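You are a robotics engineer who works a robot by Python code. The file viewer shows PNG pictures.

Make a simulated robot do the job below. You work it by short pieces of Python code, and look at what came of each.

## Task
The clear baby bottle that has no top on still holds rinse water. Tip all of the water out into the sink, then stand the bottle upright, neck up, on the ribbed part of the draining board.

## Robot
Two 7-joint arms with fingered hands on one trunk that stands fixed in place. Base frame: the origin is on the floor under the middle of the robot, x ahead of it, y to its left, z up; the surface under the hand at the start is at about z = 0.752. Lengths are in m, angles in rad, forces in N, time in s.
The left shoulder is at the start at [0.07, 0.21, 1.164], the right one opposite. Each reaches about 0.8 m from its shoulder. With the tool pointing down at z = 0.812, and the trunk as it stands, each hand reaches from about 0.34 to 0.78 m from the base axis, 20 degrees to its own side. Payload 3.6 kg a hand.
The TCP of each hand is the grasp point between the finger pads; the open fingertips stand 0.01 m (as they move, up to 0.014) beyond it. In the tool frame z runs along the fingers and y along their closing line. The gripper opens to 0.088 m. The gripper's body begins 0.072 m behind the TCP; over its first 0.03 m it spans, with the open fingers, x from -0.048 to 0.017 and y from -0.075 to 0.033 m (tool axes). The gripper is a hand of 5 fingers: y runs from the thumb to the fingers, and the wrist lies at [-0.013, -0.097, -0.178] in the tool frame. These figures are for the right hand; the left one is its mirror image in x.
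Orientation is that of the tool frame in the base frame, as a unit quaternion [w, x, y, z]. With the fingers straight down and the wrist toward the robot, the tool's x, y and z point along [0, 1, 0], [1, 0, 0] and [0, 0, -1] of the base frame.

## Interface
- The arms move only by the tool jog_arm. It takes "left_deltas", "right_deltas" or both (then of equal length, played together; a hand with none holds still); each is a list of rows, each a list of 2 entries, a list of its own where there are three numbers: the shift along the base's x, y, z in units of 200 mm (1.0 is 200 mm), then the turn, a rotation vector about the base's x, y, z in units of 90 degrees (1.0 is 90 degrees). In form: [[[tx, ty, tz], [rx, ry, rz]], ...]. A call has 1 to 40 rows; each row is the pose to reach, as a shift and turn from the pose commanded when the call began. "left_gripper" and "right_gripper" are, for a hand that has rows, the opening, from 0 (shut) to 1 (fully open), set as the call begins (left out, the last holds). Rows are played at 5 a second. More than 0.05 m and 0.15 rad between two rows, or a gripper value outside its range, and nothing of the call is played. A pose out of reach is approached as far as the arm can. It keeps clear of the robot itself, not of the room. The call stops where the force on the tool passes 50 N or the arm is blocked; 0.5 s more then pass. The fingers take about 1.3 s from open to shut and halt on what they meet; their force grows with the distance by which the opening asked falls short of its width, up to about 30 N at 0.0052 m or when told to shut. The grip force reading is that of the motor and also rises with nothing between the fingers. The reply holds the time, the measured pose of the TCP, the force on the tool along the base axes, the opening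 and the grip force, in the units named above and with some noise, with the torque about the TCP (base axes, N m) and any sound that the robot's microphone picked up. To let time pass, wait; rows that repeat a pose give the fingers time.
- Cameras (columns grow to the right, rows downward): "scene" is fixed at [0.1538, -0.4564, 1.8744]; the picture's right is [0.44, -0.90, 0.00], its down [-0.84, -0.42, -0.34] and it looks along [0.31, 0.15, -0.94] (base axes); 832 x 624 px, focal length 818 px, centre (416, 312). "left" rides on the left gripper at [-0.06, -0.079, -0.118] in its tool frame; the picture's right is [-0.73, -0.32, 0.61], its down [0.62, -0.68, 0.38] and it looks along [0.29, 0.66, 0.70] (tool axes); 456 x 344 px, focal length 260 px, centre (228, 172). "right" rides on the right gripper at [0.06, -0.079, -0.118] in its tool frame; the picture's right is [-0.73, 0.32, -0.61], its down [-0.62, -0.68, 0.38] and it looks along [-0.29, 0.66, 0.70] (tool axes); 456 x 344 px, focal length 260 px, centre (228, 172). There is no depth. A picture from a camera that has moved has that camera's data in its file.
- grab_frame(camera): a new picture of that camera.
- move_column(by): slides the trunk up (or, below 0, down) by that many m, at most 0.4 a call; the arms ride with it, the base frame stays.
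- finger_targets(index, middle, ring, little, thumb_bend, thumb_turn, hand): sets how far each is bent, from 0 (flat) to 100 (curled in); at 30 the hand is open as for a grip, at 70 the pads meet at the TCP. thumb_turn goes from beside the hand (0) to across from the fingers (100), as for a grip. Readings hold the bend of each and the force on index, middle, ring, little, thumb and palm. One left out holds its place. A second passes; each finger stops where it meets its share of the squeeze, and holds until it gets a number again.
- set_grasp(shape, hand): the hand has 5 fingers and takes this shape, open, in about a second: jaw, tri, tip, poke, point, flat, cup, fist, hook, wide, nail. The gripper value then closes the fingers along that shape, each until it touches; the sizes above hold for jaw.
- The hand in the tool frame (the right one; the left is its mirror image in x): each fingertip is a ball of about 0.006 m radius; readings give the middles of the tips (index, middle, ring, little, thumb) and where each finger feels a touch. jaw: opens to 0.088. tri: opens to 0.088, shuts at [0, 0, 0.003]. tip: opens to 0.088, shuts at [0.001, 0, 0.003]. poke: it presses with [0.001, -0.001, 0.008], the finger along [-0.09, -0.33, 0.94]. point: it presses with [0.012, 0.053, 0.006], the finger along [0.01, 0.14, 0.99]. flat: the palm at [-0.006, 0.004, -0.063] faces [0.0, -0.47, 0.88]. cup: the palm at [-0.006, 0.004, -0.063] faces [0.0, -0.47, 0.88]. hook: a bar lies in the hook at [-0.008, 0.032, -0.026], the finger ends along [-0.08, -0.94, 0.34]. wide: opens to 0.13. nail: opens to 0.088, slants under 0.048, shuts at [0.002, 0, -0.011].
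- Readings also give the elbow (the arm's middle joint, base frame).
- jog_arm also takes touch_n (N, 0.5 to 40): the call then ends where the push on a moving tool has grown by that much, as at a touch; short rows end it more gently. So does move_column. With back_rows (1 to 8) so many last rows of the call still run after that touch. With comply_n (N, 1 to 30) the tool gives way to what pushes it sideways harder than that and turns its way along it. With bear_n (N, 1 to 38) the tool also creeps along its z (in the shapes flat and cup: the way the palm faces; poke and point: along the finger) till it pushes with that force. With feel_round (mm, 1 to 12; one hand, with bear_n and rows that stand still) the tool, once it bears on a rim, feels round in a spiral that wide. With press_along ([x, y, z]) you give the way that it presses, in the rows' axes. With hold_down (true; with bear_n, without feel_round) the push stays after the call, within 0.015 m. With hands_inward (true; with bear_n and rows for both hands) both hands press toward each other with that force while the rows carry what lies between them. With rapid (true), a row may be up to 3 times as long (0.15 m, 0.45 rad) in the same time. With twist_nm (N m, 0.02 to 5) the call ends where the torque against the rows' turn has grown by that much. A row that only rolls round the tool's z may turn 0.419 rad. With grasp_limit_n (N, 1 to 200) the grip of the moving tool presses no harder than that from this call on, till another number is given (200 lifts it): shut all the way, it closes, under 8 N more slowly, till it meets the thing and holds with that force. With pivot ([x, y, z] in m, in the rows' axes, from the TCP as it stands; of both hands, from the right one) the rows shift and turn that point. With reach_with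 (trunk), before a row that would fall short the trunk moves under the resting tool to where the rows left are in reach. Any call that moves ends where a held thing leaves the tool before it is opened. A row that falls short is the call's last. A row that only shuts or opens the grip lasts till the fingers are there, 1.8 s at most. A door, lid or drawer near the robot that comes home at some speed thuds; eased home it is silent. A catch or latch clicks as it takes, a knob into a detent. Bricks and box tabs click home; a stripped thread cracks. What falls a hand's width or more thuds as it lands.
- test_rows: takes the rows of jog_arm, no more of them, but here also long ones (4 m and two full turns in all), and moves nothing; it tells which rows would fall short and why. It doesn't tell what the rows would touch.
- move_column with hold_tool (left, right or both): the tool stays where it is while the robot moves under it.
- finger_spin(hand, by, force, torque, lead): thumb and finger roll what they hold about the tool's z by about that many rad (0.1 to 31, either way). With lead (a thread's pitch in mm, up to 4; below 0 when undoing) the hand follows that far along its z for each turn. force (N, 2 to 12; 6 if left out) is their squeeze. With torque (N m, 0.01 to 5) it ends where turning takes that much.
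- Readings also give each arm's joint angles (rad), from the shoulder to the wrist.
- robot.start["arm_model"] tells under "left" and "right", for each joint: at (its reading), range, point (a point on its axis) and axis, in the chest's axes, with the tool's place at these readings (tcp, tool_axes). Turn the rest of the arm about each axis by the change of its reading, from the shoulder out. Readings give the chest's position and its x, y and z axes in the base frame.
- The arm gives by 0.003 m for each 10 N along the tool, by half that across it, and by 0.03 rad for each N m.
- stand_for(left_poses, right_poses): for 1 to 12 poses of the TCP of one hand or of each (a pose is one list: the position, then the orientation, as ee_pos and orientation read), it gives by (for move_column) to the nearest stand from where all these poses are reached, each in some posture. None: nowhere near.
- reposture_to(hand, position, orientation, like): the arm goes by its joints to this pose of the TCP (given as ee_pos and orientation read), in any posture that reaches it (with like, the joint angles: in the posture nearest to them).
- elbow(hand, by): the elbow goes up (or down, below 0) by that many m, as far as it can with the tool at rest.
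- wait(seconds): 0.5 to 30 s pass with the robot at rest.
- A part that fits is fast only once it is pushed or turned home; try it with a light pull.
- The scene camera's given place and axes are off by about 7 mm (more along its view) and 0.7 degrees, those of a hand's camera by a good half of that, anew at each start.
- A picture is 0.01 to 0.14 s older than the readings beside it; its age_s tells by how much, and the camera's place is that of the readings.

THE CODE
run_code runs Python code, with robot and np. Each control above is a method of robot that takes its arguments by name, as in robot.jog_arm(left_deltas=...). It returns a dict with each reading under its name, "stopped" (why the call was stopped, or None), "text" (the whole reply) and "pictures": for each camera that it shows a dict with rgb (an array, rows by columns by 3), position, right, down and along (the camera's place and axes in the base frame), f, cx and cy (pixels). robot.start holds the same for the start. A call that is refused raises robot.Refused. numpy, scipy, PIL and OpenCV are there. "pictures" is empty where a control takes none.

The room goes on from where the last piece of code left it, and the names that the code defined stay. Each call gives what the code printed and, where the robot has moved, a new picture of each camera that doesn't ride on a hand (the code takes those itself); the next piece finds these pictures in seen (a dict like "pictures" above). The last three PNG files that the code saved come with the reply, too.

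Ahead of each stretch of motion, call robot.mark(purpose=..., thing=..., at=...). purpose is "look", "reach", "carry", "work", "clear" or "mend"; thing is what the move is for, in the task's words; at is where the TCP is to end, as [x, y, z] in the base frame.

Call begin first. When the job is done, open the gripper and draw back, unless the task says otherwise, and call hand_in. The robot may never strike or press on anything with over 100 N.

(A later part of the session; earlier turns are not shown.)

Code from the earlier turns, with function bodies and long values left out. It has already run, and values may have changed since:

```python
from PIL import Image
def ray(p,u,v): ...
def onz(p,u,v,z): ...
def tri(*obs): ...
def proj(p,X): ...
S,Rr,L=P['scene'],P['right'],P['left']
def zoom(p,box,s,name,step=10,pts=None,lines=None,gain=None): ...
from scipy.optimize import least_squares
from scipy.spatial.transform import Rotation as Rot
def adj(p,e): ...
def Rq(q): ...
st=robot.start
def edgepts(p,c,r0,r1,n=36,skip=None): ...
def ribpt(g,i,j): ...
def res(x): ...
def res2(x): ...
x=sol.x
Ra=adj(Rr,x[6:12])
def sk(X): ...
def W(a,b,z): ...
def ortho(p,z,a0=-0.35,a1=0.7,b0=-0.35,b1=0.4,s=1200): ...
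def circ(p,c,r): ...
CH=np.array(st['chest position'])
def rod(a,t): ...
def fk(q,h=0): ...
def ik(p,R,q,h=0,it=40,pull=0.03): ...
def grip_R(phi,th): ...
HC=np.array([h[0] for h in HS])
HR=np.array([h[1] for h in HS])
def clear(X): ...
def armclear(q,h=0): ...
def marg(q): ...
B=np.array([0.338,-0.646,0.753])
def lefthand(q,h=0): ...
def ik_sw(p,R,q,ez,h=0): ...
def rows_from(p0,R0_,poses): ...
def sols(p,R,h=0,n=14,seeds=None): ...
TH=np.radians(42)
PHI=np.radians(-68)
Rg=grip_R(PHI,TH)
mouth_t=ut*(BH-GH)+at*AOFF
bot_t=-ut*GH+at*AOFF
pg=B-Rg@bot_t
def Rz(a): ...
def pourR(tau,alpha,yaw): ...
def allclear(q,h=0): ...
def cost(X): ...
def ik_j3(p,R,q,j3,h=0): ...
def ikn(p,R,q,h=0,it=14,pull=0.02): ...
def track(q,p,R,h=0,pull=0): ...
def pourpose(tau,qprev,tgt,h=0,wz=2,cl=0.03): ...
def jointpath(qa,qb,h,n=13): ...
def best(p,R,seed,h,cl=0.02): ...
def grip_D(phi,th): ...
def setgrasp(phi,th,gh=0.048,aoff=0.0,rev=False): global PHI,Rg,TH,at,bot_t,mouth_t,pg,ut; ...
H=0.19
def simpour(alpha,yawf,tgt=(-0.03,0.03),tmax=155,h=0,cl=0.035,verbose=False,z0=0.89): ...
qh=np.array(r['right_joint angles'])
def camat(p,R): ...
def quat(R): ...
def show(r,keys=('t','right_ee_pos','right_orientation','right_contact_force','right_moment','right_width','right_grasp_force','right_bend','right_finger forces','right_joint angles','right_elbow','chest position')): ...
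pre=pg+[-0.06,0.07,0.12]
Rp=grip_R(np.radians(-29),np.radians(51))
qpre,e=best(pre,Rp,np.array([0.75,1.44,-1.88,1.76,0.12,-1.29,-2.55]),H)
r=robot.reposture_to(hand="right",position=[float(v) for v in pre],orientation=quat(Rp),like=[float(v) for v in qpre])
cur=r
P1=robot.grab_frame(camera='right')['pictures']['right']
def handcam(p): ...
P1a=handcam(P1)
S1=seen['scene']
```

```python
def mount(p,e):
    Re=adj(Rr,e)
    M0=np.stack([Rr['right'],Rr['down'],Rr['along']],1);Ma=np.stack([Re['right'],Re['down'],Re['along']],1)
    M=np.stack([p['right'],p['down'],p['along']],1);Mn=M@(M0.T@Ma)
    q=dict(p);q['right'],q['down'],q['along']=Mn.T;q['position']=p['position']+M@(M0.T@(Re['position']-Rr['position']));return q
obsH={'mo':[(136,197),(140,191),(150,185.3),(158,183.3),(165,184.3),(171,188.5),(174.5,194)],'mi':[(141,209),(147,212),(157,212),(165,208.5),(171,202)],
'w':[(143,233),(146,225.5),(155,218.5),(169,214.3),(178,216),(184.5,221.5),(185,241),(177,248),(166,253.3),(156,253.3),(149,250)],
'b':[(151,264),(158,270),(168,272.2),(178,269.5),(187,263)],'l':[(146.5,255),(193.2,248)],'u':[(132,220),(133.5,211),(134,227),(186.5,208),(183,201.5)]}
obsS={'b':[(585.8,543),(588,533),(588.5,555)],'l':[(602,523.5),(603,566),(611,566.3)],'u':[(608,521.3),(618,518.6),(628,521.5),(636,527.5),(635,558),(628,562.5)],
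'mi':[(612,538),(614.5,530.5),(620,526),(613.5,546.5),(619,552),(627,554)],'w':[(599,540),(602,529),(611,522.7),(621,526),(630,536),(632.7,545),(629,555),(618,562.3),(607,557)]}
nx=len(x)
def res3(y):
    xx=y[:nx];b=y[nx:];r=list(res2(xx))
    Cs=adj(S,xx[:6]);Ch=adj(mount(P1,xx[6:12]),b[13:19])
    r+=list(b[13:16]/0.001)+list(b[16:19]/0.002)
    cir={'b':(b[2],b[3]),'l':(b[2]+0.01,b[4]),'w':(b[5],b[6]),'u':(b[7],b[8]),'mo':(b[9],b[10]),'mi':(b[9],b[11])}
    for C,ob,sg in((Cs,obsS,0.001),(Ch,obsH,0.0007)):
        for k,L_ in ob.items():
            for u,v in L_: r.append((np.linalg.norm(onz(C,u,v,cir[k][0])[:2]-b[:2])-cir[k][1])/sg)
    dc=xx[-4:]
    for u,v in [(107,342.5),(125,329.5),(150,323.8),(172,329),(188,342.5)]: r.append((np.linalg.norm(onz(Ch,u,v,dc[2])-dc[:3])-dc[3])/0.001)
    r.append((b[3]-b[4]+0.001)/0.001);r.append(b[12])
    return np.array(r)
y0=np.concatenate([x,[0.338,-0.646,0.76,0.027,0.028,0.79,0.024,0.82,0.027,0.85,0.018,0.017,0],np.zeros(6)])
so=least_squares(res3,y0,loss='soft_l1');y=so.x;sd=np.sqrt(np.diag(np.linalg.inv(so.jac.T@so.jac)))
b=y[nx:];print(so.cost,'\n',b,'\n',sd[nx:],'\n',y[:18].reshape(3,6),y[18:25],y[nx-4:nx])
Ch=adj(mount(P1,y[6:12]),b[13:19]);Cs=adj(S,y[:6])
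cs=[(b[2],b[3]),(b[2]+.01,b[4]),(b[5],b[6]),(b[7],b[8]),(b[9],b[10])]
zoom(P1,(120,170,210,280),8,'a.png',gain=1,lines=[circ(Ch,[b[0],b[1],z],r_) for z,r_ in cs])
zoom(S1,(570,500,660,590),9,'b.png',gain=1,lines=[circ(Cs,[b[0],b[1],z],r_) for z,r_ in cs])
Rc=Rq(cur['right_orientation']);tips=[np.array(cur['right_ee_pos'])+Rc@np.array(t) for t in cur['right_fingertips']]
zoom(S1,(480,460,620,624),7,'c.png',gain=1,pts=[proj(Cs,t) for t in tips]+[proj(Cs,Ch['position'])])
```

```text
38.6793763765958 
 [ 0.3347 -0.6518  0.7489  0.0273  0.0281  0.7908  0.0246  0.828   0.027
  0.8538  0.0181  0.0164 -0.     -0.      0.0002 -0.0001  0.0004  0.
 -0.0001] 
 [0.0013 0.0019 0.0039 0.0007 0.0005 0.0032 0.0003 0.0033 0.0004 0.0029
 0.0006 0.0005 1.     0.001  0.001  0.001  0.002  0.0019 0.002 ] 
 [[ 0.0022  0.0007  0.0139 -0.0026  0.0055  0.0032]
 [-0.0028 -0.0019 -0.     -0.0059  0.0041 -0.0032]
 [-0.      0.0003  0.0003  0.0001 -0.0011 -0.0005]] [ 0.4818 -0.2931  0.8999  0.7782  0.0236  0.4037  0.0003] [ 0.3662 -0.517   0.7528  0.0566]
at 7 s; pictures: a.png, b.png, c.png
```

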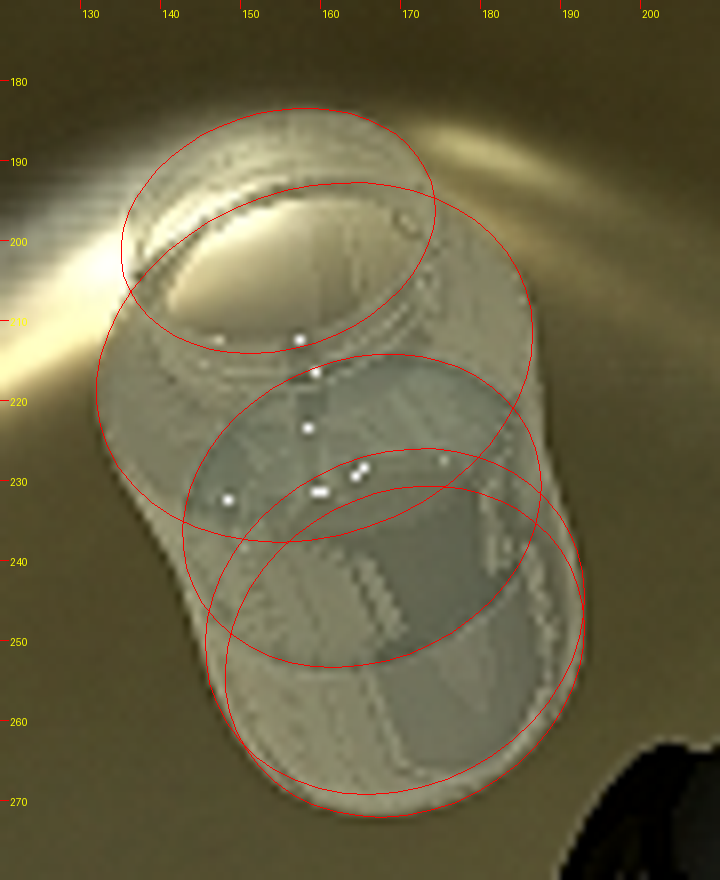

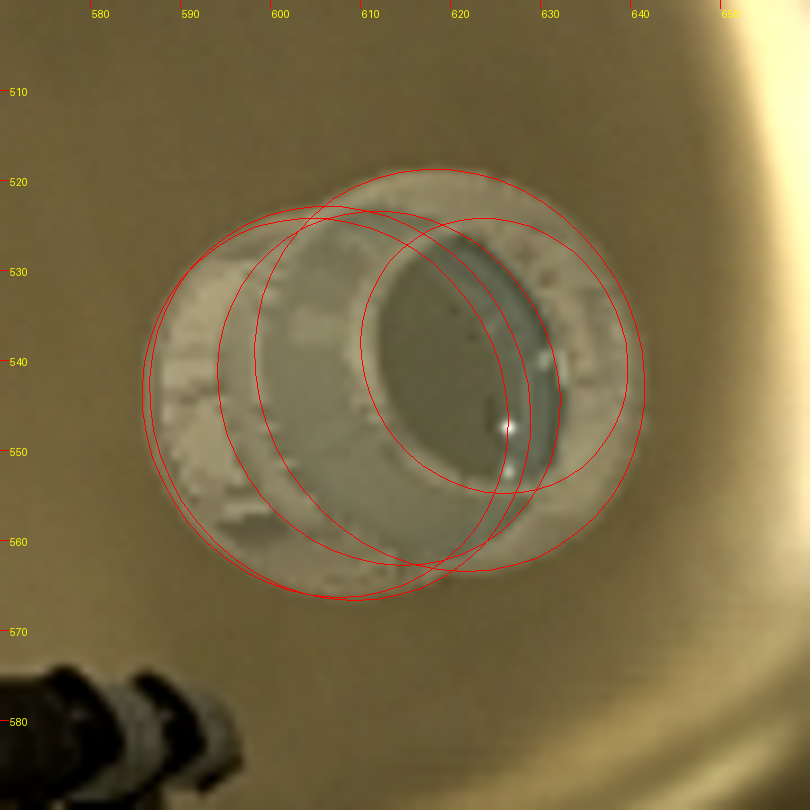

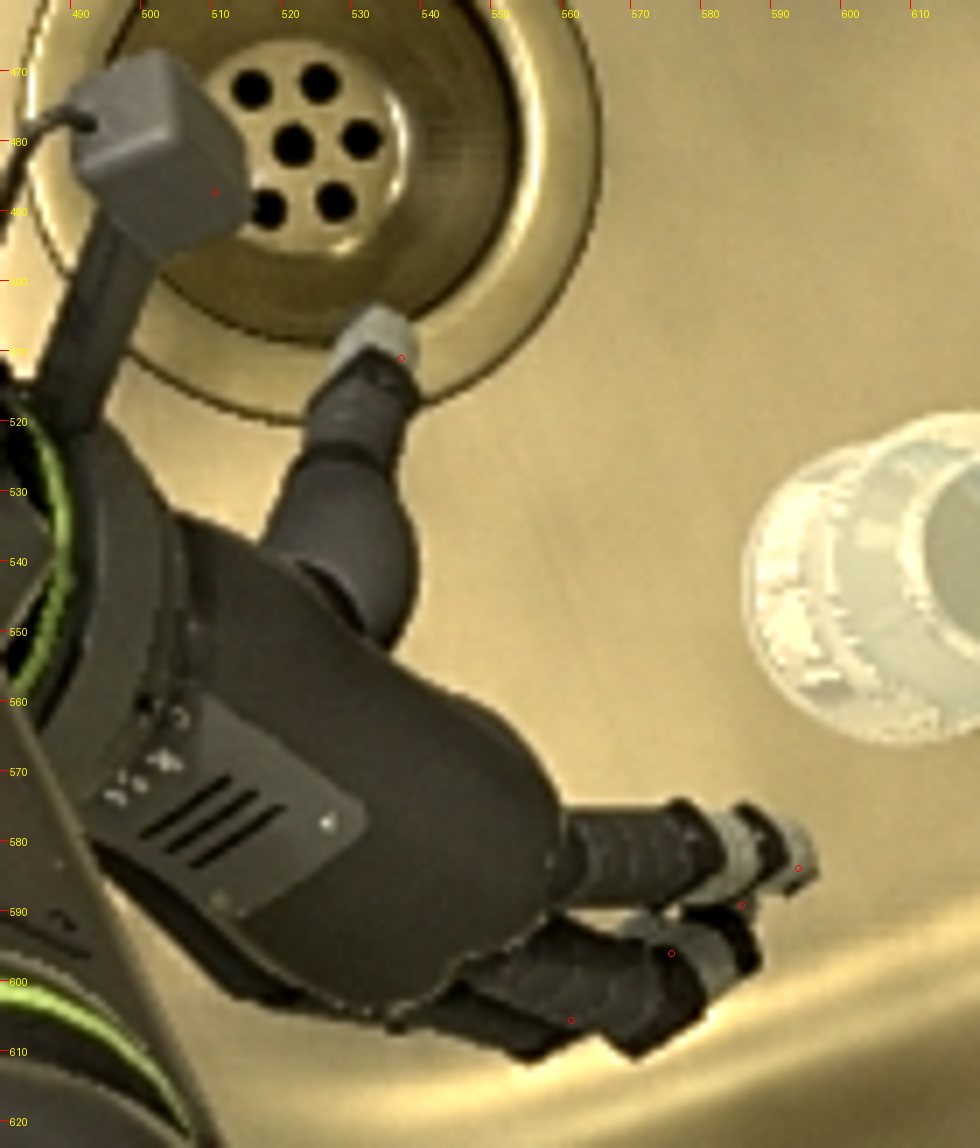

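```python
G=y[18:25].copy();DR=y[nx-4:nx-1].copy();Sa=Cs
dv=np.array([np.cos(G[3]),np.sin(G[3]),0]);nv=np.array([np.sin(G[3]),-np.cos(G[3]),0])
B=np.array([0.3345,-0.6528,0.751]);BH=0.104
setgrasp(-36,42,gh=0.05,aoff=-0.005)
qc=np.array(cur['right_joint angles']);H=cur['chest position'][2]-CH[2]
pc=np.array(cur['right_ee_pos']);Rc=Rq(cur['right_orientation'])
def slerp(Ra_,Rb_,s): return Rot.from_rotvec(s*Rot.from_matrix(Rb_@Ra_.T).as_rotvec()).as_matrix()@Ra_
def sm(s): s=np.clip(s,0,1);return s*s*(3-2*s)
def bez(P_,s):
    P_=[np.array(p,float) for p in P_]
    while len(P_)>1: P_=[(1-s)*a+s*b_ for a,b_ in zip(P_[:-1],P_[1:])]
    return P_[0]
def sim(poses,q,every=1,lo=0):
    for i,(p,R) in enumerate(poses):
        q,e=ikn(p,R,q,H);c=allclear(q,H)
        if i%every==0 or i==len(poses)-1: print(i,np.round(q,2),'e',round(e,3),'m',round(marg(q),2),'hand',round(c[:10].min(),3),'arm',round(c[10:22].min(),3),10+c[10:22].argmin(),'bot',round(c[22:].min(),3),np.round(fk(q,H)[2][3],2),'dn',np.round(R.T@[0,0,-1],2))
    return q
ah=np.array([np.cos(PHI),np.sin(PHI),0])
way_in=[(bez([pc,pg-0.035*ah+[0,0,0.075],pg],s),slerp(Rc,Rg,sm(s*1.15))) for s in np.linspace(0,1,7)[1:]]
qg=sim(way_in,qc)
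from scipy.interpolate import PchipInterpolator as PC
ALPHA,YAW,TMAX=np.radians(-34),np.radians(-36),np.radians(152)
m0=pg+Rg@mouth_t;s0=sk(m0)
def pour_pose(tau):
    d=np.degrees(tau)
    a=PC([0,15,50,152],[s0[0]+0.004,-0.085,-0.05,-0.045])(d);b_=PC([0,50,152],[s0[1],0.078,0.075])(d)
    z=PC([0,20,50,80,100,120,152],[0.885,0.897,0.895,0.885,0.89,0.922,0.985])(d)
    R=pourR(tau,ALPHA,YAW*tau/TMAX);return W(float(a),float(b_),float(z))-R@mouth_t,R
tip=[pour_pose(t) for t in np.linspace(0,TMAX,11)]
q=sim(tip,qg)
Rpl=grip_R(np.radians(42),TH);ppl=W(0.31,0.075,0.901)-Rpl@bot_t
pe,Re=tip[-1]
back=[]
for s in np.linspace(0,1,9)[1:]:
    tau=TMAX*(1-s);R=pourR(tau,ALPHA,YAW*tau/TMAX+np.radians(12)*s*s)
    back.append((pe+(W(0.0,0.04,1.0)-pe)*sm(s),R))
q=sim(back,q)
pb,Rb=back[-1]
go=[(bez([pb,W(0.2,0.03,1.02),ppl+[0,0,0.07],ppl],s),slerp(Rb,Rpl,sm(s*1.1))) for s in np.linspace(0,1,9)[1:]]
q=sim(go,q)
r=robot.test_rows(right_deltas=rows_from(pc,Rc,way_in+tip+back+go));print(r['text'])
t,R,ps,ax=fk(qc,H)
def sph(p,c,r_):
    n=c-p['position'];n/=np.linalg.norm(n);e1=np.cross(n,[1,0,0]);e1/=np.linalg.norm(e1);e2=np.cross(n,e1)
    return [proj(p,c+r_*(np.cos(a)*e1+np.sin(a)*e2)) for a in np.linspace(0,2*np.pi,40)]
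zoom(S1,(350,440,640,624),4,'a.png',gain=1,lines=[sph(Sa,t+R@c,r_) for c,r_ in zip(HC,HR)])
```

```text
0 [ 0.71  1.42 -1.85  1.72  0.16 -1.2  -2.68] e 0.0 m 0.22 hand 0.039 arm 0.061 11 bot 0.073 [ 0.11 -0.51  1.29] dn [-0.64  0.    0.77]
1 [ 0.72  1.34 -1.89  1.59  0.18 -1.16 -2.62] e 0.0 m 0.26 hand 0.034 arm 0.052 12 bot 0.067 [ 0.13 -0.5   1.28] dn [-0.67 -0.    0.74]
2 [ 0.71  1.25 -1.91  1.44  0.19 -1.12 -2.56] e 0.0 m 0.29 hand 0.03 arm 0.039 13 bot 0.054 [ 0.14 -0.49  1.26] dn [-0.7  -0.    0.71]
3 [ 0.69  1.15 -1.92  1.27  0.21 -1.08 -2.5 ] e 0.0 m 0.34 hand 0.026 arm 0.028 13 bot 0.033 [ 0.16 -0.48  1.23] dn [-0.73 -0.    0.68]
4 [ 0.65  1.04 -1.92  1.08  0.24 -1.   -2.47] e 0.0 m 0.41 hand 0.023 arm 0.026 13 bot 0.01 [ 0.17 -0.46  1.21] dn [-0.74 -0.    0.67]
5 [ 0.6   0.92 -1.92  0.85  0.29 -0.89 -2.48] e 0.0 m 0.52 hand 0.018 arm 0.034 15 bot -0.014 [ 0.18 -0.44  1.18] dn [-0.74  0.    0.67]
0 [ 0.68  1.04 -1.93  1.06  0.27 -0.99 -2.51] e 0.0 m 0.43 hand 0.029 arm 0.04 13 bot 0.016 [ 0.18 -0.46  1.21] dn [-0.74  0.    0.67]
1 [ 0.74  1.13 -1.86  1.22  0.32 -0.89 -2.45] e 0.0 m 0.52 hand 0.048 arm 0.064 13 bot 0.03 [ 0.17 -0.48  1.24] dn [-0.71  0.26  0.65]
2 [ 0.75  1.18 -1.8   1.28  0.35 -0.73 -2.33] e 0.0 m 0.67 hand 0.044 arm 0.082 13 bot 0.039 [ 0.16 -0.48  1.25] dn [-0.63  0.51  0.59]
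3 [ 0.72  1.22 -1.73  1.31  0.3  -0.56 -2.13] e 0.0 m 0.84 hand 0.044 arm 0.093 13 bot 0.052 [ 0.15 -0.49  1.25] dn [-0.5   0.71  0.49]
4 [ 0.59  1.25 -1.58  1.3   0.05 -0.37 -1.76] e 0.0 m 0.99 hand 0.048 arm 0.094 13 bot 0.066 [ 0.14 -0.49  1.25] dn [-0.34  0.87  0.35]
5 [ 0.24  1.23 -1.16  1.25 -0.49 -0.24 -1.19] e 0.0 m 1.18 hand 0.054 arm 0.085 13 bot 0.08 [ 0.11 -0.49  1.23] dn [-0.16  0.97  0.19]
6 [-0.24  1.   -0.31  1.21 -1.34 -0.03 -0.6 ] e 0.0 m 0.91 hand 0.071 arm 0.074 13 bot 0.08 [ 0.06 -0.46  1.18] dn [0.04 1.   0.01]
7 [-0.26  0.57  0.36  1.19 -1.25  0.36 -1.12] e 0.0 m 0.89 hand 0.089 arm 0.056 15 bot 0.078 [ 0.03 -0.38  1.1 ] dn [ 0.23  0.96 -0.16]
8 [-0.24  0.43  0.55  1.24 -1.08  0.48 -1.25] e 0.0 m 0.84 hand 0.089 arm 0.051 15 bot 0.091 [ 0.03 -0.35  1.09] dn [ 0.41  0.85 -0.33]
9 [-0.19  0.32  0.7   1.27 -0.93  0.6  -1.32] e 0.0 m 0.72 hand 0.095 arm 0.046 15 bot 0.091 [ 0.04 -0.33  1.07] dn [ 0.56  0.68 -0.47]
10 [-0.12  0.22  0.82  1.31 -0.8   0.68 -1.35] e 0.0 m 0.62 hand 0.096 arm 0.044 15 bot 0.051 [ 0.05 -0.3   1.06] dn [ 0.67  0.47 -0.58]
0 [-0.35  0.42  0.65  1.48 -0.98  0.46 -1.11] e 0.0 m 0.8 hand 0.081 arm 0.087 15 bot 0.059 [-0.   -0.35  1.09] dn [ 0.52  0.73 -0.44]
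1 [-0.65  0.77  0.47  1.6  -1.15  0.19 -0.78] e 0.0 m 0.51 hand 0.071 arm 0.129 13 bot 0.073 [-0.04 -0.43  1.17] dn [ 0.32  0.91 -0.25]
2 [-1.15  1.27  0.48  1.71 -0.69 -0.13 -0.94] e 0.009 m 0.0 hand 0.064 arm 0.125 10 bot 0.085 [ 0.01 -0.51  1.3 ] dn [ 0.09  1.   -0.03]
3 [-1.15  1.24  0.77  1.86  0.54 -0.34 -2.38] e 0.14 m 0.0 hand 0.03 arm 0.064 10 bot 0.006 [ 0.01 -0.51  1.3 ] dn [-0.16  0.97  0.19]
4 [-0.97  1.23  0.48  1.86  0.62 -0.73 -2.81] e 0.0 m 0.18 hand 0.1 arm 0.099 14 bot 0.102 [ 0.01 -0.5   1.28] dn [-0.39  0.84  0.39]
5 [-0.9   1.37  0.32  1.91  0.48 -0.97 -2.82] e 0.0 m 0.19 hand 0.122 arm 0.095 14 bot 0.103 [ 0.05 -0.51  1.3 ] dn [-0.57  0.62  0.54]
6 [-0.98  1.89  0.    1.94  0.41 -1.05 -2.41] e 0.0 m 0.17 hand 0.138 arm 0.115 14 bot 0.106 [ 0.17 -0.5   1.39] dn [-0.7   0.33  0.64]
7 [-1.15  2.19 -0.    1.93  0.42 -1.24 -2.31] e 0.035 m 0.0 hand 0.105 arm 0.13 10 bot 0.086 [ 0.25 -0.46  1.4 ] dn [-0.74  0.    0.67]
0 [-1.15  2.38  0.08  1.92  0.55 -1.24 -2.29] e 0.06 m 0.0 hand 0.088 arm 0.135 10 bot 0.099 [ 0.29 -0.42  1.42] dn [-0.74  0.    0.67]
1 [-1.15  2.47  0.13  1.89  0.52 -1.21 -2.35] e 0.072 m 0.0 hand 0.113 arm 0.155 10 bot 0.107 [ 0.3  -0.4   1.43] dn [-0.74  0.    0.67]
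2 [-1.15  2.49  0.17  1.84  0.38 -1.13 -2.43] e 0.083 m 0.0 hand 0.144 arm 0.172 10 bot 0.106 [ 0.31 -0.39  1.43] dn [-0.74  0.    0.67]
3 [-1.15  2.49  0.19  1.76  0.18 -1.   -2.48] e 0.099 m 0.0 hand 0.148 arm 0.177 10 bot 0.123 [ 0.31 -0.39  1.43] dn [-0.74  0.    0.67]
4 [-1.15  2.5   0.18  1.66 -0.05 -0.84 -2.44] e 0.123 m 0.0 hand 0.171 arm 0.195 10 bot 0.139 [ 0.31 -0.39  1.43] dn [-0.74  0.    0.67]
5 [-1.15  2.52  0.17  1.54 -0.29 -0.73 -2.32] e 0.16 m 0.0 hand 0.195 arm 0.192 13 bot 0.162 [ 0.31 -0.38  1.43] dn [-0.74  0.    0.67]
6 [-1.15  2.56  0.15  1.46 -0.43 -0.7  -2.2 ] e 0.202 m 0.0 hand 0.183 arm 0.189 13 bot 0.184 [ 0.32 -0.38  1.43] dn [-0.74  0.    0.67]
7 [-1.15  2.57  0.14  1.42 -0.45 -0.73 -2.16] e 0.245 m 0.0 hand 0.171 arm 0.186 13 bot 0.197 [ 0.32 -0.37  1.44] dn [-0.74  0.    0.67]
right hand would fall short: row 25, 26, 27, 28, 29, 30, 31, 32, 33 (row 25: joint 1 at its end (1 is at the shoulder); short by 0.003 m and 0.052 rad; another posture of the arm reaches the last pose; with reach_with the robot looks for a place from which the rows are in reach)
right fingertips at the last pose, as now bent (base frame): [[0.68, -0.382, 0.953], [0.674, -0.388, 0.942], [0.665, -0.396, 0.934], [0.649, -0.408, 0.935], [0.611, -0.311, 0.95]]
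at 7 s; pictures: scene, a.png
```

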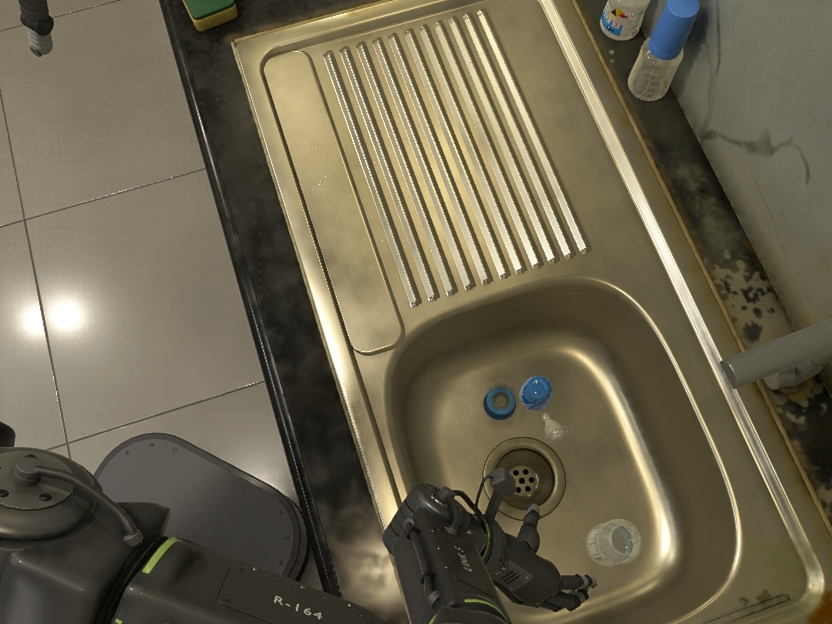

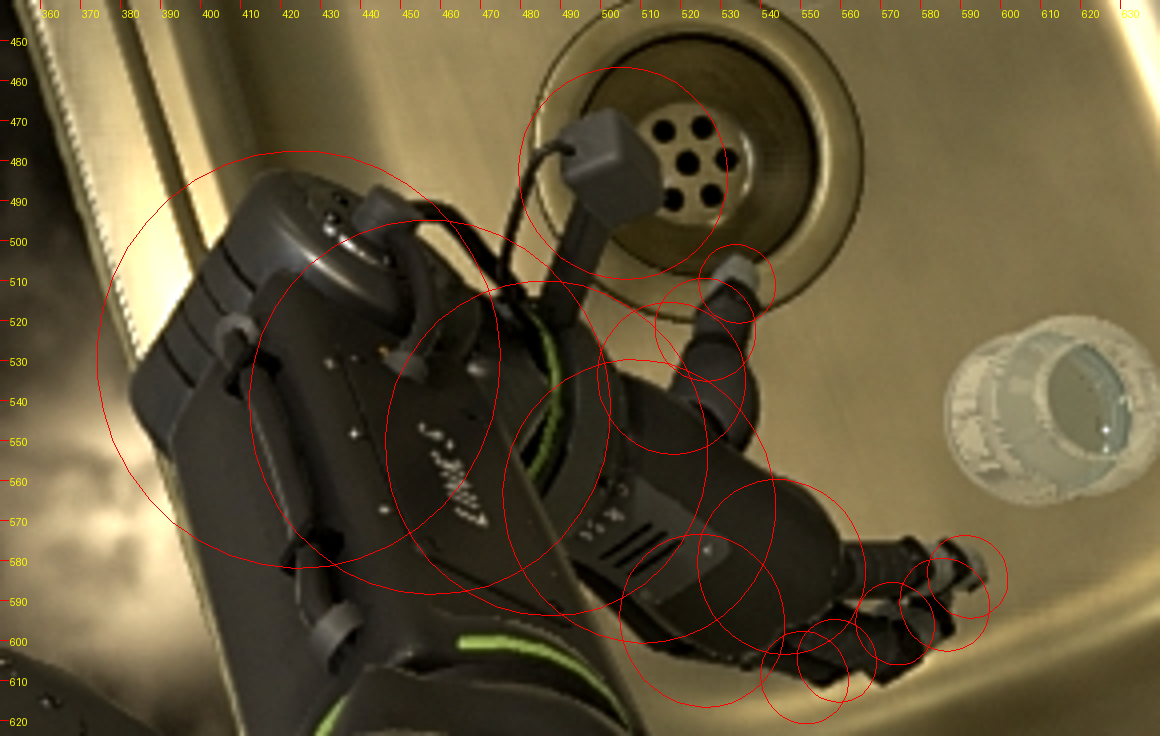

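```python
def plan(alpha,yaw,zs,phip=42,ab=(0.31,0.075),tmax=152,n=11,am=-0.045,bm=0.078):
    AL,YW,TM=np.radians(alpha),np.radians(yaw),np.radians(tmax)
    def pp(tau):
        d=np.degrees(tau)
        a=PC([0,15,50,tmax],[s0[0]+0.004,-0.088,am-0.005,am])(d);b_=PC([0,50,tmax],[s0[1],bm,bm])(d)
        z=PC([0,20,50,80,100,120,tmax],[0.885,0.897,0.895]+list(zs))(d)
        R=pourR(tau,AL,YW*tau/TM);return W(float(a),float(b_),float(z))-R@mouth_t,R
    tip=[pp(t) for t in np.linspace(0,TM,n)]
    pe,Re=tip[-1];back=[]
    for s in np.linspace(0,1,n-2)[1:]:
        tau=TM*(1-s);R=pourR(tau,AL,YW*tau/TM+np.radians(10)*s**3)
        back.append((bez([pe,W(-0.03,0.08,0.93),W(-0.02,0.08,0.91),W(0.05,0.07,0.94)],s),R))
    Rpl=grip_R(np.radians(phip),TH);ppl=W(*ab,0.901)-Rpl@bot_t
    pb,Rb=back[-1]
    go=[(bez([pb,W(0.14,0.07,1.01),ppl+[0,0,0.06],ppl],s),slerp(Rb,Rpl,sm(s*1.1))) for s in np.linspace(0,1,n-2)[1:]]
    return tip,back,go
def dens(poses,k=3):
    out=[poses[0]]
    for (pa,Ra_),(pb,Rb_) in zip(poses[:-1],poses[1:]):
        out+=[(pa+(pb-pa)*s,slerp(Ra_,Rb_,s)) for s in np.linspace(0,1,k+1)[1:]]
    return out
def score(poses,q):
    o=[];tr=0
    for p,R in dens(poses,2):
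        q2,e=ikn(p,R,q,H,it=7);tr+=np.abs(q2-q).sum();q=q2;c=allclear(q,H);o.append((marg(q),-e,abs(q[5]),c[:22].min()))
    return np.round(np.min(o,0),3),round(tr,1),np.round(q,2)
for alpha,yaw,zs in ((-40,-30,(0.885,0.895,0.925,0.985)),(-43,-28,(0.888,0.90,0.93,0.99)),(-46,-28,(0.89,0.905,0.935,0.992)),(-46,-38,(0.89,0.905,0.935,0.992)),(-50,-38,(0.895,0.91,0.94,0.992)),(-42,-18,(0.888,0.90,0.93,0.99))):
    tip,back,go=plan(alpha,yaw,zs)
    print(alpha,yaw,score(tip,qg),score(tip+back,qg)[::2],score(tip+back+go,qg))
    r=robot.test_rows(right_deltas=rows_from(pc,Rc,way_in+tip+back+go));print('   ',r['text'].split('\n')[0][:260])
```

```text
-40 -30 (array([ 0.208, -0.   ,  0.39 ,  0.029]), np.float64(9.3), array([-0.08,  1.18, -0.83,  1.3 , -1.45, -1.21,  0.46])) (array([ 0.018, -0.   ,  0.39 ,  0.029]), array([ 0.69,  1.16, -1.46,  1.59,  0.16, -1.4 , -2.94])) (array([ 0.   , -0.004,  0.39 ,  0.018]), np.float64(23.6), array([ 1.33,  0.8 , -2.29,  1.21, -0.43, -0.46, -2.73]))
    every row is in reach
-43 -28 (array([ 0.141, -0.   ,  0.473,  0.029]), np.float64(8.7), array([ 0.01,  1.2 , -0.96,  1.33, -1.33, -1.27,  0.38])) (array([ 0.02 , -0.   ,  0.473,  0.029]), array([ 0.71,  1.16, -1.49,  1.59,  0.16, -1.39, -2.93])) (array([ 0.   , -0.003,  0.458,  0.018]), np.float64(22.4), array([ 1.33,  0.8 , -2.29,  1.21, -0.43, -0.46, -2.73]))
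    every row is in reach
-46 -28 (array([ 0.087, -0.   ,  0.561,  0.029]), np.float64(8.2), array([ 0.08,  1.18, -1.03,  1.34, -1.23, -1.33,  0.28])) (array([ 0.02 , -0.   ,  0.561,  0.029]), array([ 0.71,  1.16, -1.49,  1.59,  0.16, -1.39, -2.93])) (array([ 0.   , -0.003,  0.458,  0.018]), np.float64(21.3), array([ 1.33,  0.8 , -2.29,  1.21, -0.43, -0.46, -2.73]))
    every row is in reach
-46 -38 (array([ 0.041, -0.   ,  0.613,  0.029]), np.float64(7.8), array([ 0.12,  1.13, -0.99,  1.35, -1.08, -1.37,  0.12])) (array([ 0.019, -0.   ,  0.613,  0.029]), array([ 0.7 ,  1.16, -1.47,  1.59,  0.16, -1.39, -2.94])) (array([ 0.   , -0.004,  0.458,  0.018]), np.float64(20.6), array([ 1.33,  0.8 , -2.29,  1.21, -0.43, -0.46, -2.73]))
    every row is in reach
-50 -38 (array([ 0.   , -0.006,  0.708,  0.029]), np.float64(7.4), array([ 0.16,  1.08, -0.98,  1.31, -1.02, -1.41,  0.01])) (array([ 0.   , -0.006,  0.708,  0.029]), array([ 0.66,  1.15, -1.42,  1.59,  0.15, -1.4 , -2.95])) (array([ 0.   , -0.006,  0.458,  0.018]), np.float64(19.9), array([ 1.33,  0.8 , -2.29,  1.21, -0.43, -0.46, -2.73]))
    every row is in reach
-42 -18 (array([ 0.168, -0.   ,  0.383,  0.029]), np.float64(9.5), array([-0.03,  1.23, -0.95,  1.26, -1.56, -1.25,  0.61])) (array([ 0.02 , -0.   ,  0.383,  0.029]), array([ 0.7 ,  1.16, -1.49,  1.59,  0.16, -1.39, -2.93])) (array([ 0.   , -0.003,  0.383,  0.018]), np.float64(24.0), array([ 1.33,  0.8 , -2.29,  1.21, -0.43, -0.46, -2.73]))
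    every row is in reach
at 7 s; pictures: scene
```

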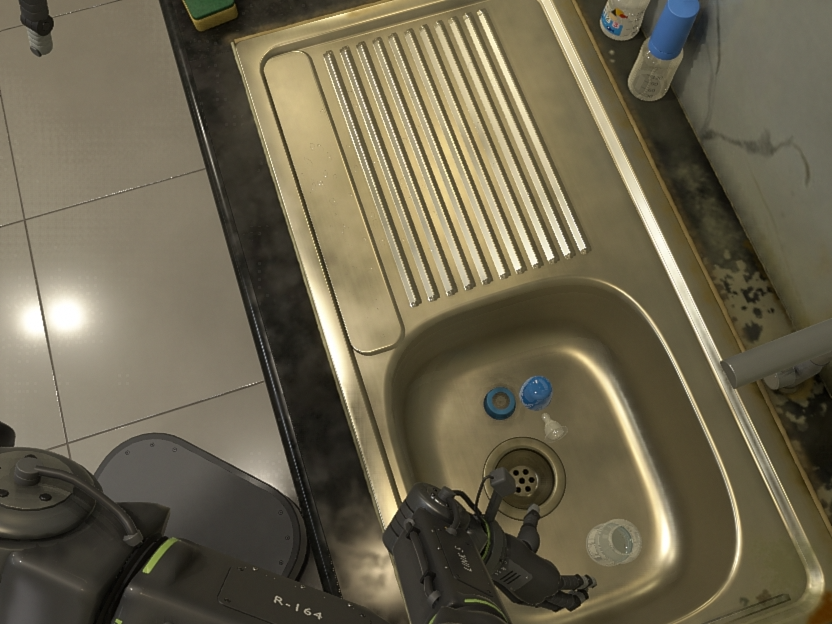

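```python
cmd_p,cmd_R=pre.copy(),Rp.copy()
def play(poses,**kw):
    global cmd_p,cmd_R,cur
    r=robot.jog_arm(right_deltas=rows_from(cmd_p,cmd_R,poses),**kw);cur=r
    if r['stopped'] is None: cmd_p,cmd_R=poses[-1][0].copy(),poses[-1][1].copy()
    else: cmd_p,cmd_R=np.array(r['right_ee_pos']),Rq(r['right_orientation'])
    show(r);print('aim',cmd_p,'rot err',np.round(Rot.from_matrix(Rq(r['right_orientation'])@cmd_R.T).as_rotvec(),3));return r
def inpose(s): return bez([pre,pg-0.035*ah+[0,0,0.08],pg],s),slerp(Rp,Rg,sm(s*1.2))
robot.mark(purpose="reach",thing="clear baby bottle with no top",at=[float(v) for v in pg])
r=play([inpose(0.72*s) for s in (0.06,0.18,0.34,0.5,0.66,0.82,0.94,1)])
P2=robot.grab_frame(camera='right')['pictures']['right'];C2=mount(P2,y[6:12])
cs=[(b[2],b[3]),(b[5],b[6]),(b[7],b[8]),(b[9],b[10])]
zoom(P2,(60,100,330,344),4,'a.png',gain=1,lines=[circ(C2,[B[0],B[1],z],r_) for z,r_ in cs])
S2=robot.grab_frame(camera='scene')['pictures']['scene']
zoom(S2,(480,460,680,624),5,'b.png',gain=1)
```

```text
stopped: None
t 9.2
right_ee_pos [0.323, -0.6414, 0.8424]
right_orientation [0.124, 0.871, -0.28, 0.384]
right_contact_force [-0.3, 0.0, 0.2]
right_moment [-0.01, 0.04, 0.0]
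right_width 0.0879
right_grasp_force 0.0
right_bend [30.0, 30.0, 30.0, 30.0, 30.0, 97.0]
right_finger forces [0.0, 0.0, 0.0, 0.1, 0.0, 0.1]
right_joint angles [0.663, 1.138, -1.887, 1.248, 0.211, -1.082, -2.496]
right_elbow [0.1584, -0.4777, 1.2245]
chest position [0.0027, -0.0024, 1.3529]
  + right joints allow a turn about the tool's z of [1.745, -1.92]
aim [ 0.3227 -0.6414  0.8427] rot err [-0.001 -0.    -0.   ]
at 9 s; pictures: scene, a.png, b.png
```

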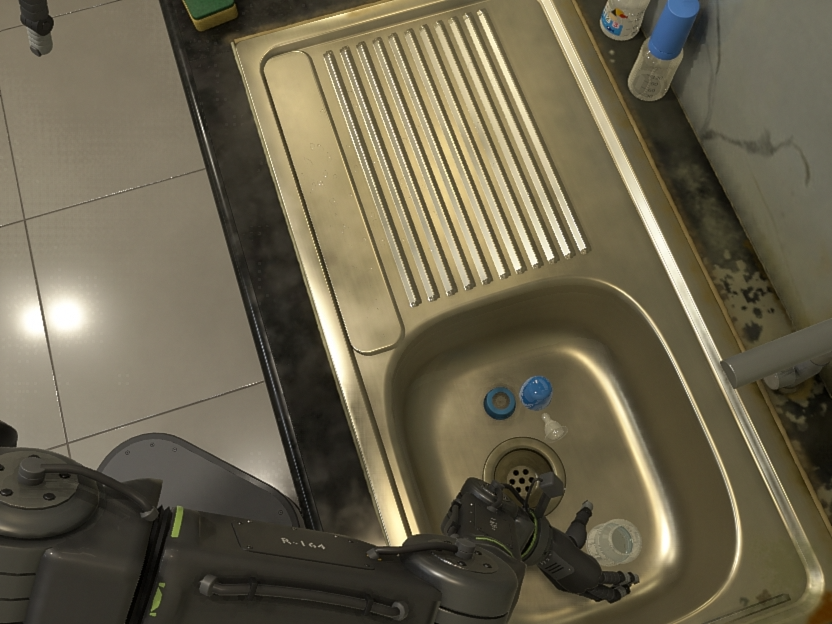

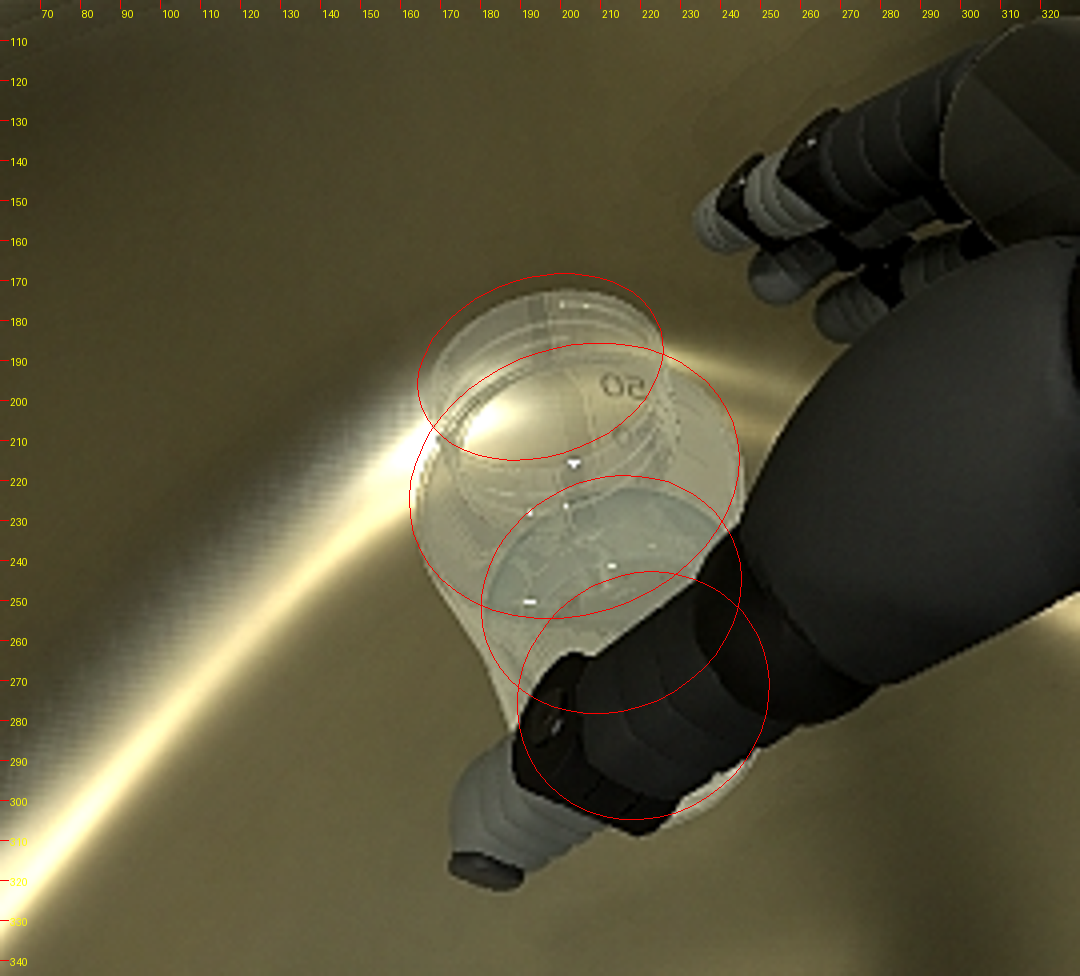

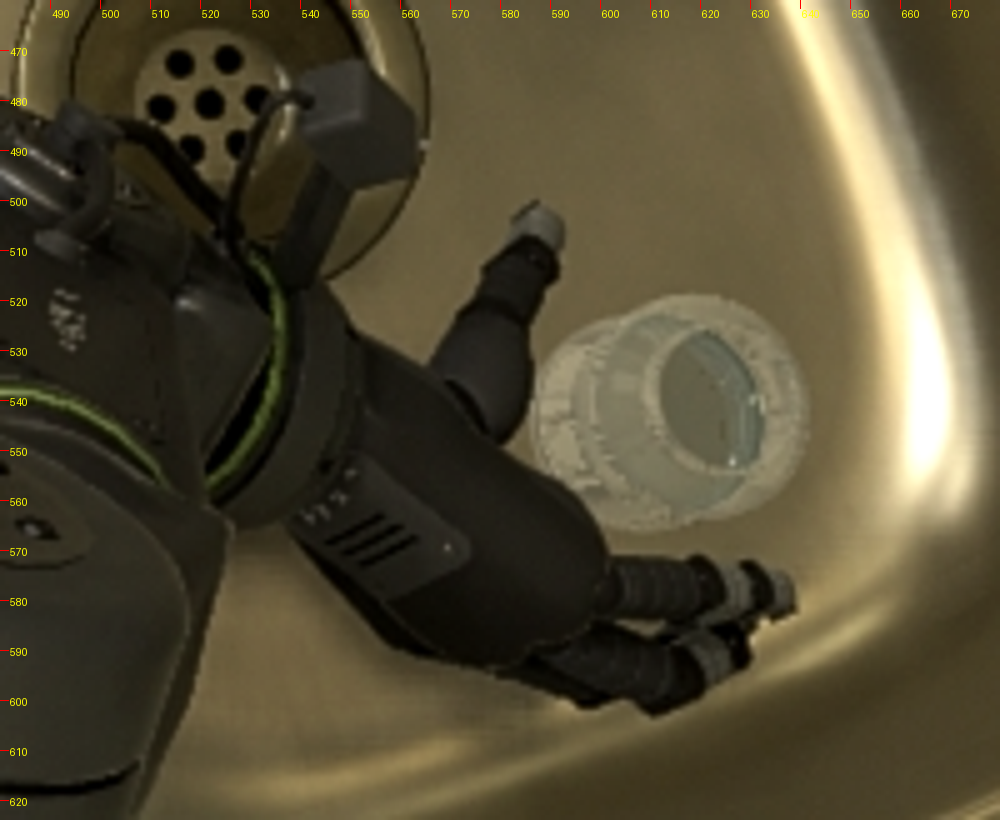

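```python
B=np.array([0.3343,-0.6513,0.751]);pg_old=pg.copy()
setgrasp(-36,42,gh=0.05,aoff=-0.005)
pa=cmd_p.copy()
r=play([(bez([pa,pa+(pg-pa)*0.5+0.002*ah,pg],s),Rg) for s in (0.1,0.3,0.55,0.78,0.93,1)])
if r['stopped'] is None and np.linalg.norm(r['right_contact_force'])<3:
    r=play([(pg,Rg)],right_gripper=0.0,grasp_limit_n=14)
    print(r['text'])
P3=robot.grab_frame(camera='right')['pictures']['right'];C3=mount(P3,y[6:12])
zoom(P3,(100,60,380,344),4,'a.png',gain=1,lines=[circ(C3,[B[0],B[1],z],r_) for z,r_ in cs])
S3=robot.grab_frame(camera='scene')['pictures']['scene']
zoom(S3,(480,460,680,624),5,'b.png',gain=1)
```

```text
stopped: None
t 10.9
right_ee_pos [0.3382, -0.6556, 0.8005]
right_orientation [0.124, 0.869, -0.283, 0.386]
right_contact_force [0.1, 0.9, -0.2]
right_moment [0.04, -0.01, 0.0]
right_width 0.0879
right_grasp_force 0.0
right_bend [30.0, 30.0, 30.0, 30.0, 30.0, 97.0]
right_finger forces [0.1, 0.0, 0.1, 0.1, 0.1, 0.0]
right_joint angles [0.593, 0.953, -1.874, 0.908, 0.257, -0.929, -2.494]
right_elbow [0.1737, -0.4427, 1.1824]
chest position [0.0029, -0.0024, 1.3529]
  + right joints allow a turn about the tool's z of [1.396, -1.047]
aim [ 0.3383 -0.6542  0.801 ] rot err [ 0.004  0.    -0.   ]
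stopped: None
t 13.2
right_ee_pos [0.3387, -0.6555, 0.8007]
right_orientation [0.124, 0.869, -0.283, 0.386]
right_contact_force [0.9, 0.1, -0.4]
right_moment [-0.02, 0.0, -0.01]
right_width 0.0463
right_grasp_force 14.2
right_bend [48.0, 47.0, 50.0, 53.0, 52.0, 100.0]
right_finger forces [7.4, 4.3, 2.1, 0.0, 13.6, 0.1]
right_joint angles [0.595, 0.953, -1.874, 0.908, 0.258, -0.929, -2.498]
right_elbow [0.1737, -0.4427, 1.1824]
chest position [0.0028, -0.0024, 1.3529]
  + left_mean force [-0.09, -0.13, 0.08]
  + right_mean force [0.1, 0.17, -0.04]
  + right_touch [[0.005, 0.0275, 0.0032], [-0.009, 0.0269, 0.0034], [-0.0221, 0.0234, 0.0017], None, [0.0012, -0.0261, 0.0027]]
  + right joints allow a turn about the tool's z of [1.396, -1.047]
aim [ 0.3383 -0.6542  0.801 ] rot err [ 0.004  0.    -0.   ]
t: 13.2
left_ee_pos: [0.4035, -0.0818, 1.4449]
left_orientation: [-0.001, 0.707, 0.707, 0.0]
left_contact_force: [-1.1, -0.1, 0.7]
left_mean force: [-0.09, -0.13, 0.08]
left_moment: [-0.03, 0.04, 0.0]
left_width: 0.0878
left_grasp_force: 0.2
left_shape: jaw
left_bend: [30.0, 30.0, 30.0, 30.0, 30.0, 97.0]
left_finger forces: [0.0, 0.0, 0.1, 0.1, 0.1, 0.1]
left_fingertips: [[-0.0048, 0.0494, 0.002], [0.0091, 0.0495, 0.0027], [0.0233, 0.0503, 0.0003], [0.036, 0.0482, -0.0159], [-0.0002, -0.0504, 0.0003]]
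left_joint angles: [2.601, 0.115, -1.761, 1.632, 1.948, -1.415, 1.45]
left_elbow: [0.233, 0.217, 1.6152]
right_ee_pos: [0.3387, -0.6555, 0.8007]
right_orientation: [0.124, 0.869, -0.283, 0.386]
right_contact_force: [0.9, 0.1, -0.4]
right_mean force: [0.1, 0.17, -0.04]
right_moment: [-0.02, 0.0, -0.01]
right_width: 0.0463
right_grasp_force: 14.2
right_shape: jaw
right_bend: [48.0, 47.0, 50.0, 53.0, 52.0, 100.0]
right_finger forces: [7.4, 4.3, 2.1, 0.0, 13.6, 0.1]
right_fingertips: [[0.0055, 0.0321, 0.0028], [-0.0091, 0.0309, 0.0029], [-0.0226, 0.0282, -0.0004], [-0.0369, 0.0273, -0.0105], [0.0015, -0.029, 0.0026]]
right_touch: [[0.005, 0.0275, 0.0032], [-0.009, 0.0269, 0.0034], [-0.0221, 0.0234, 0.0017], -, [0.0012, -0.0261, 0.0027]]
right_joint angles: [0.595, 0.953, -1.874, 0.908, 0.258, -0.929, -2.498]
right_elbow: [0.1737, -0.4427, 1.1824]
right joints allow a turn about the tool's z of: [1.396, -1.047]
trunk travel left (down, up): [-0.89, 0.05]
chest position: [0.0028, -0.0024, 1.3529]
chest axes: [[1.0, 0.0, -0.0019], [0.0, 1.0, 0.0019], [0.0019, -0.0019, 1.0]]
at 13 s; pictures: scene, a.png, b.png
```

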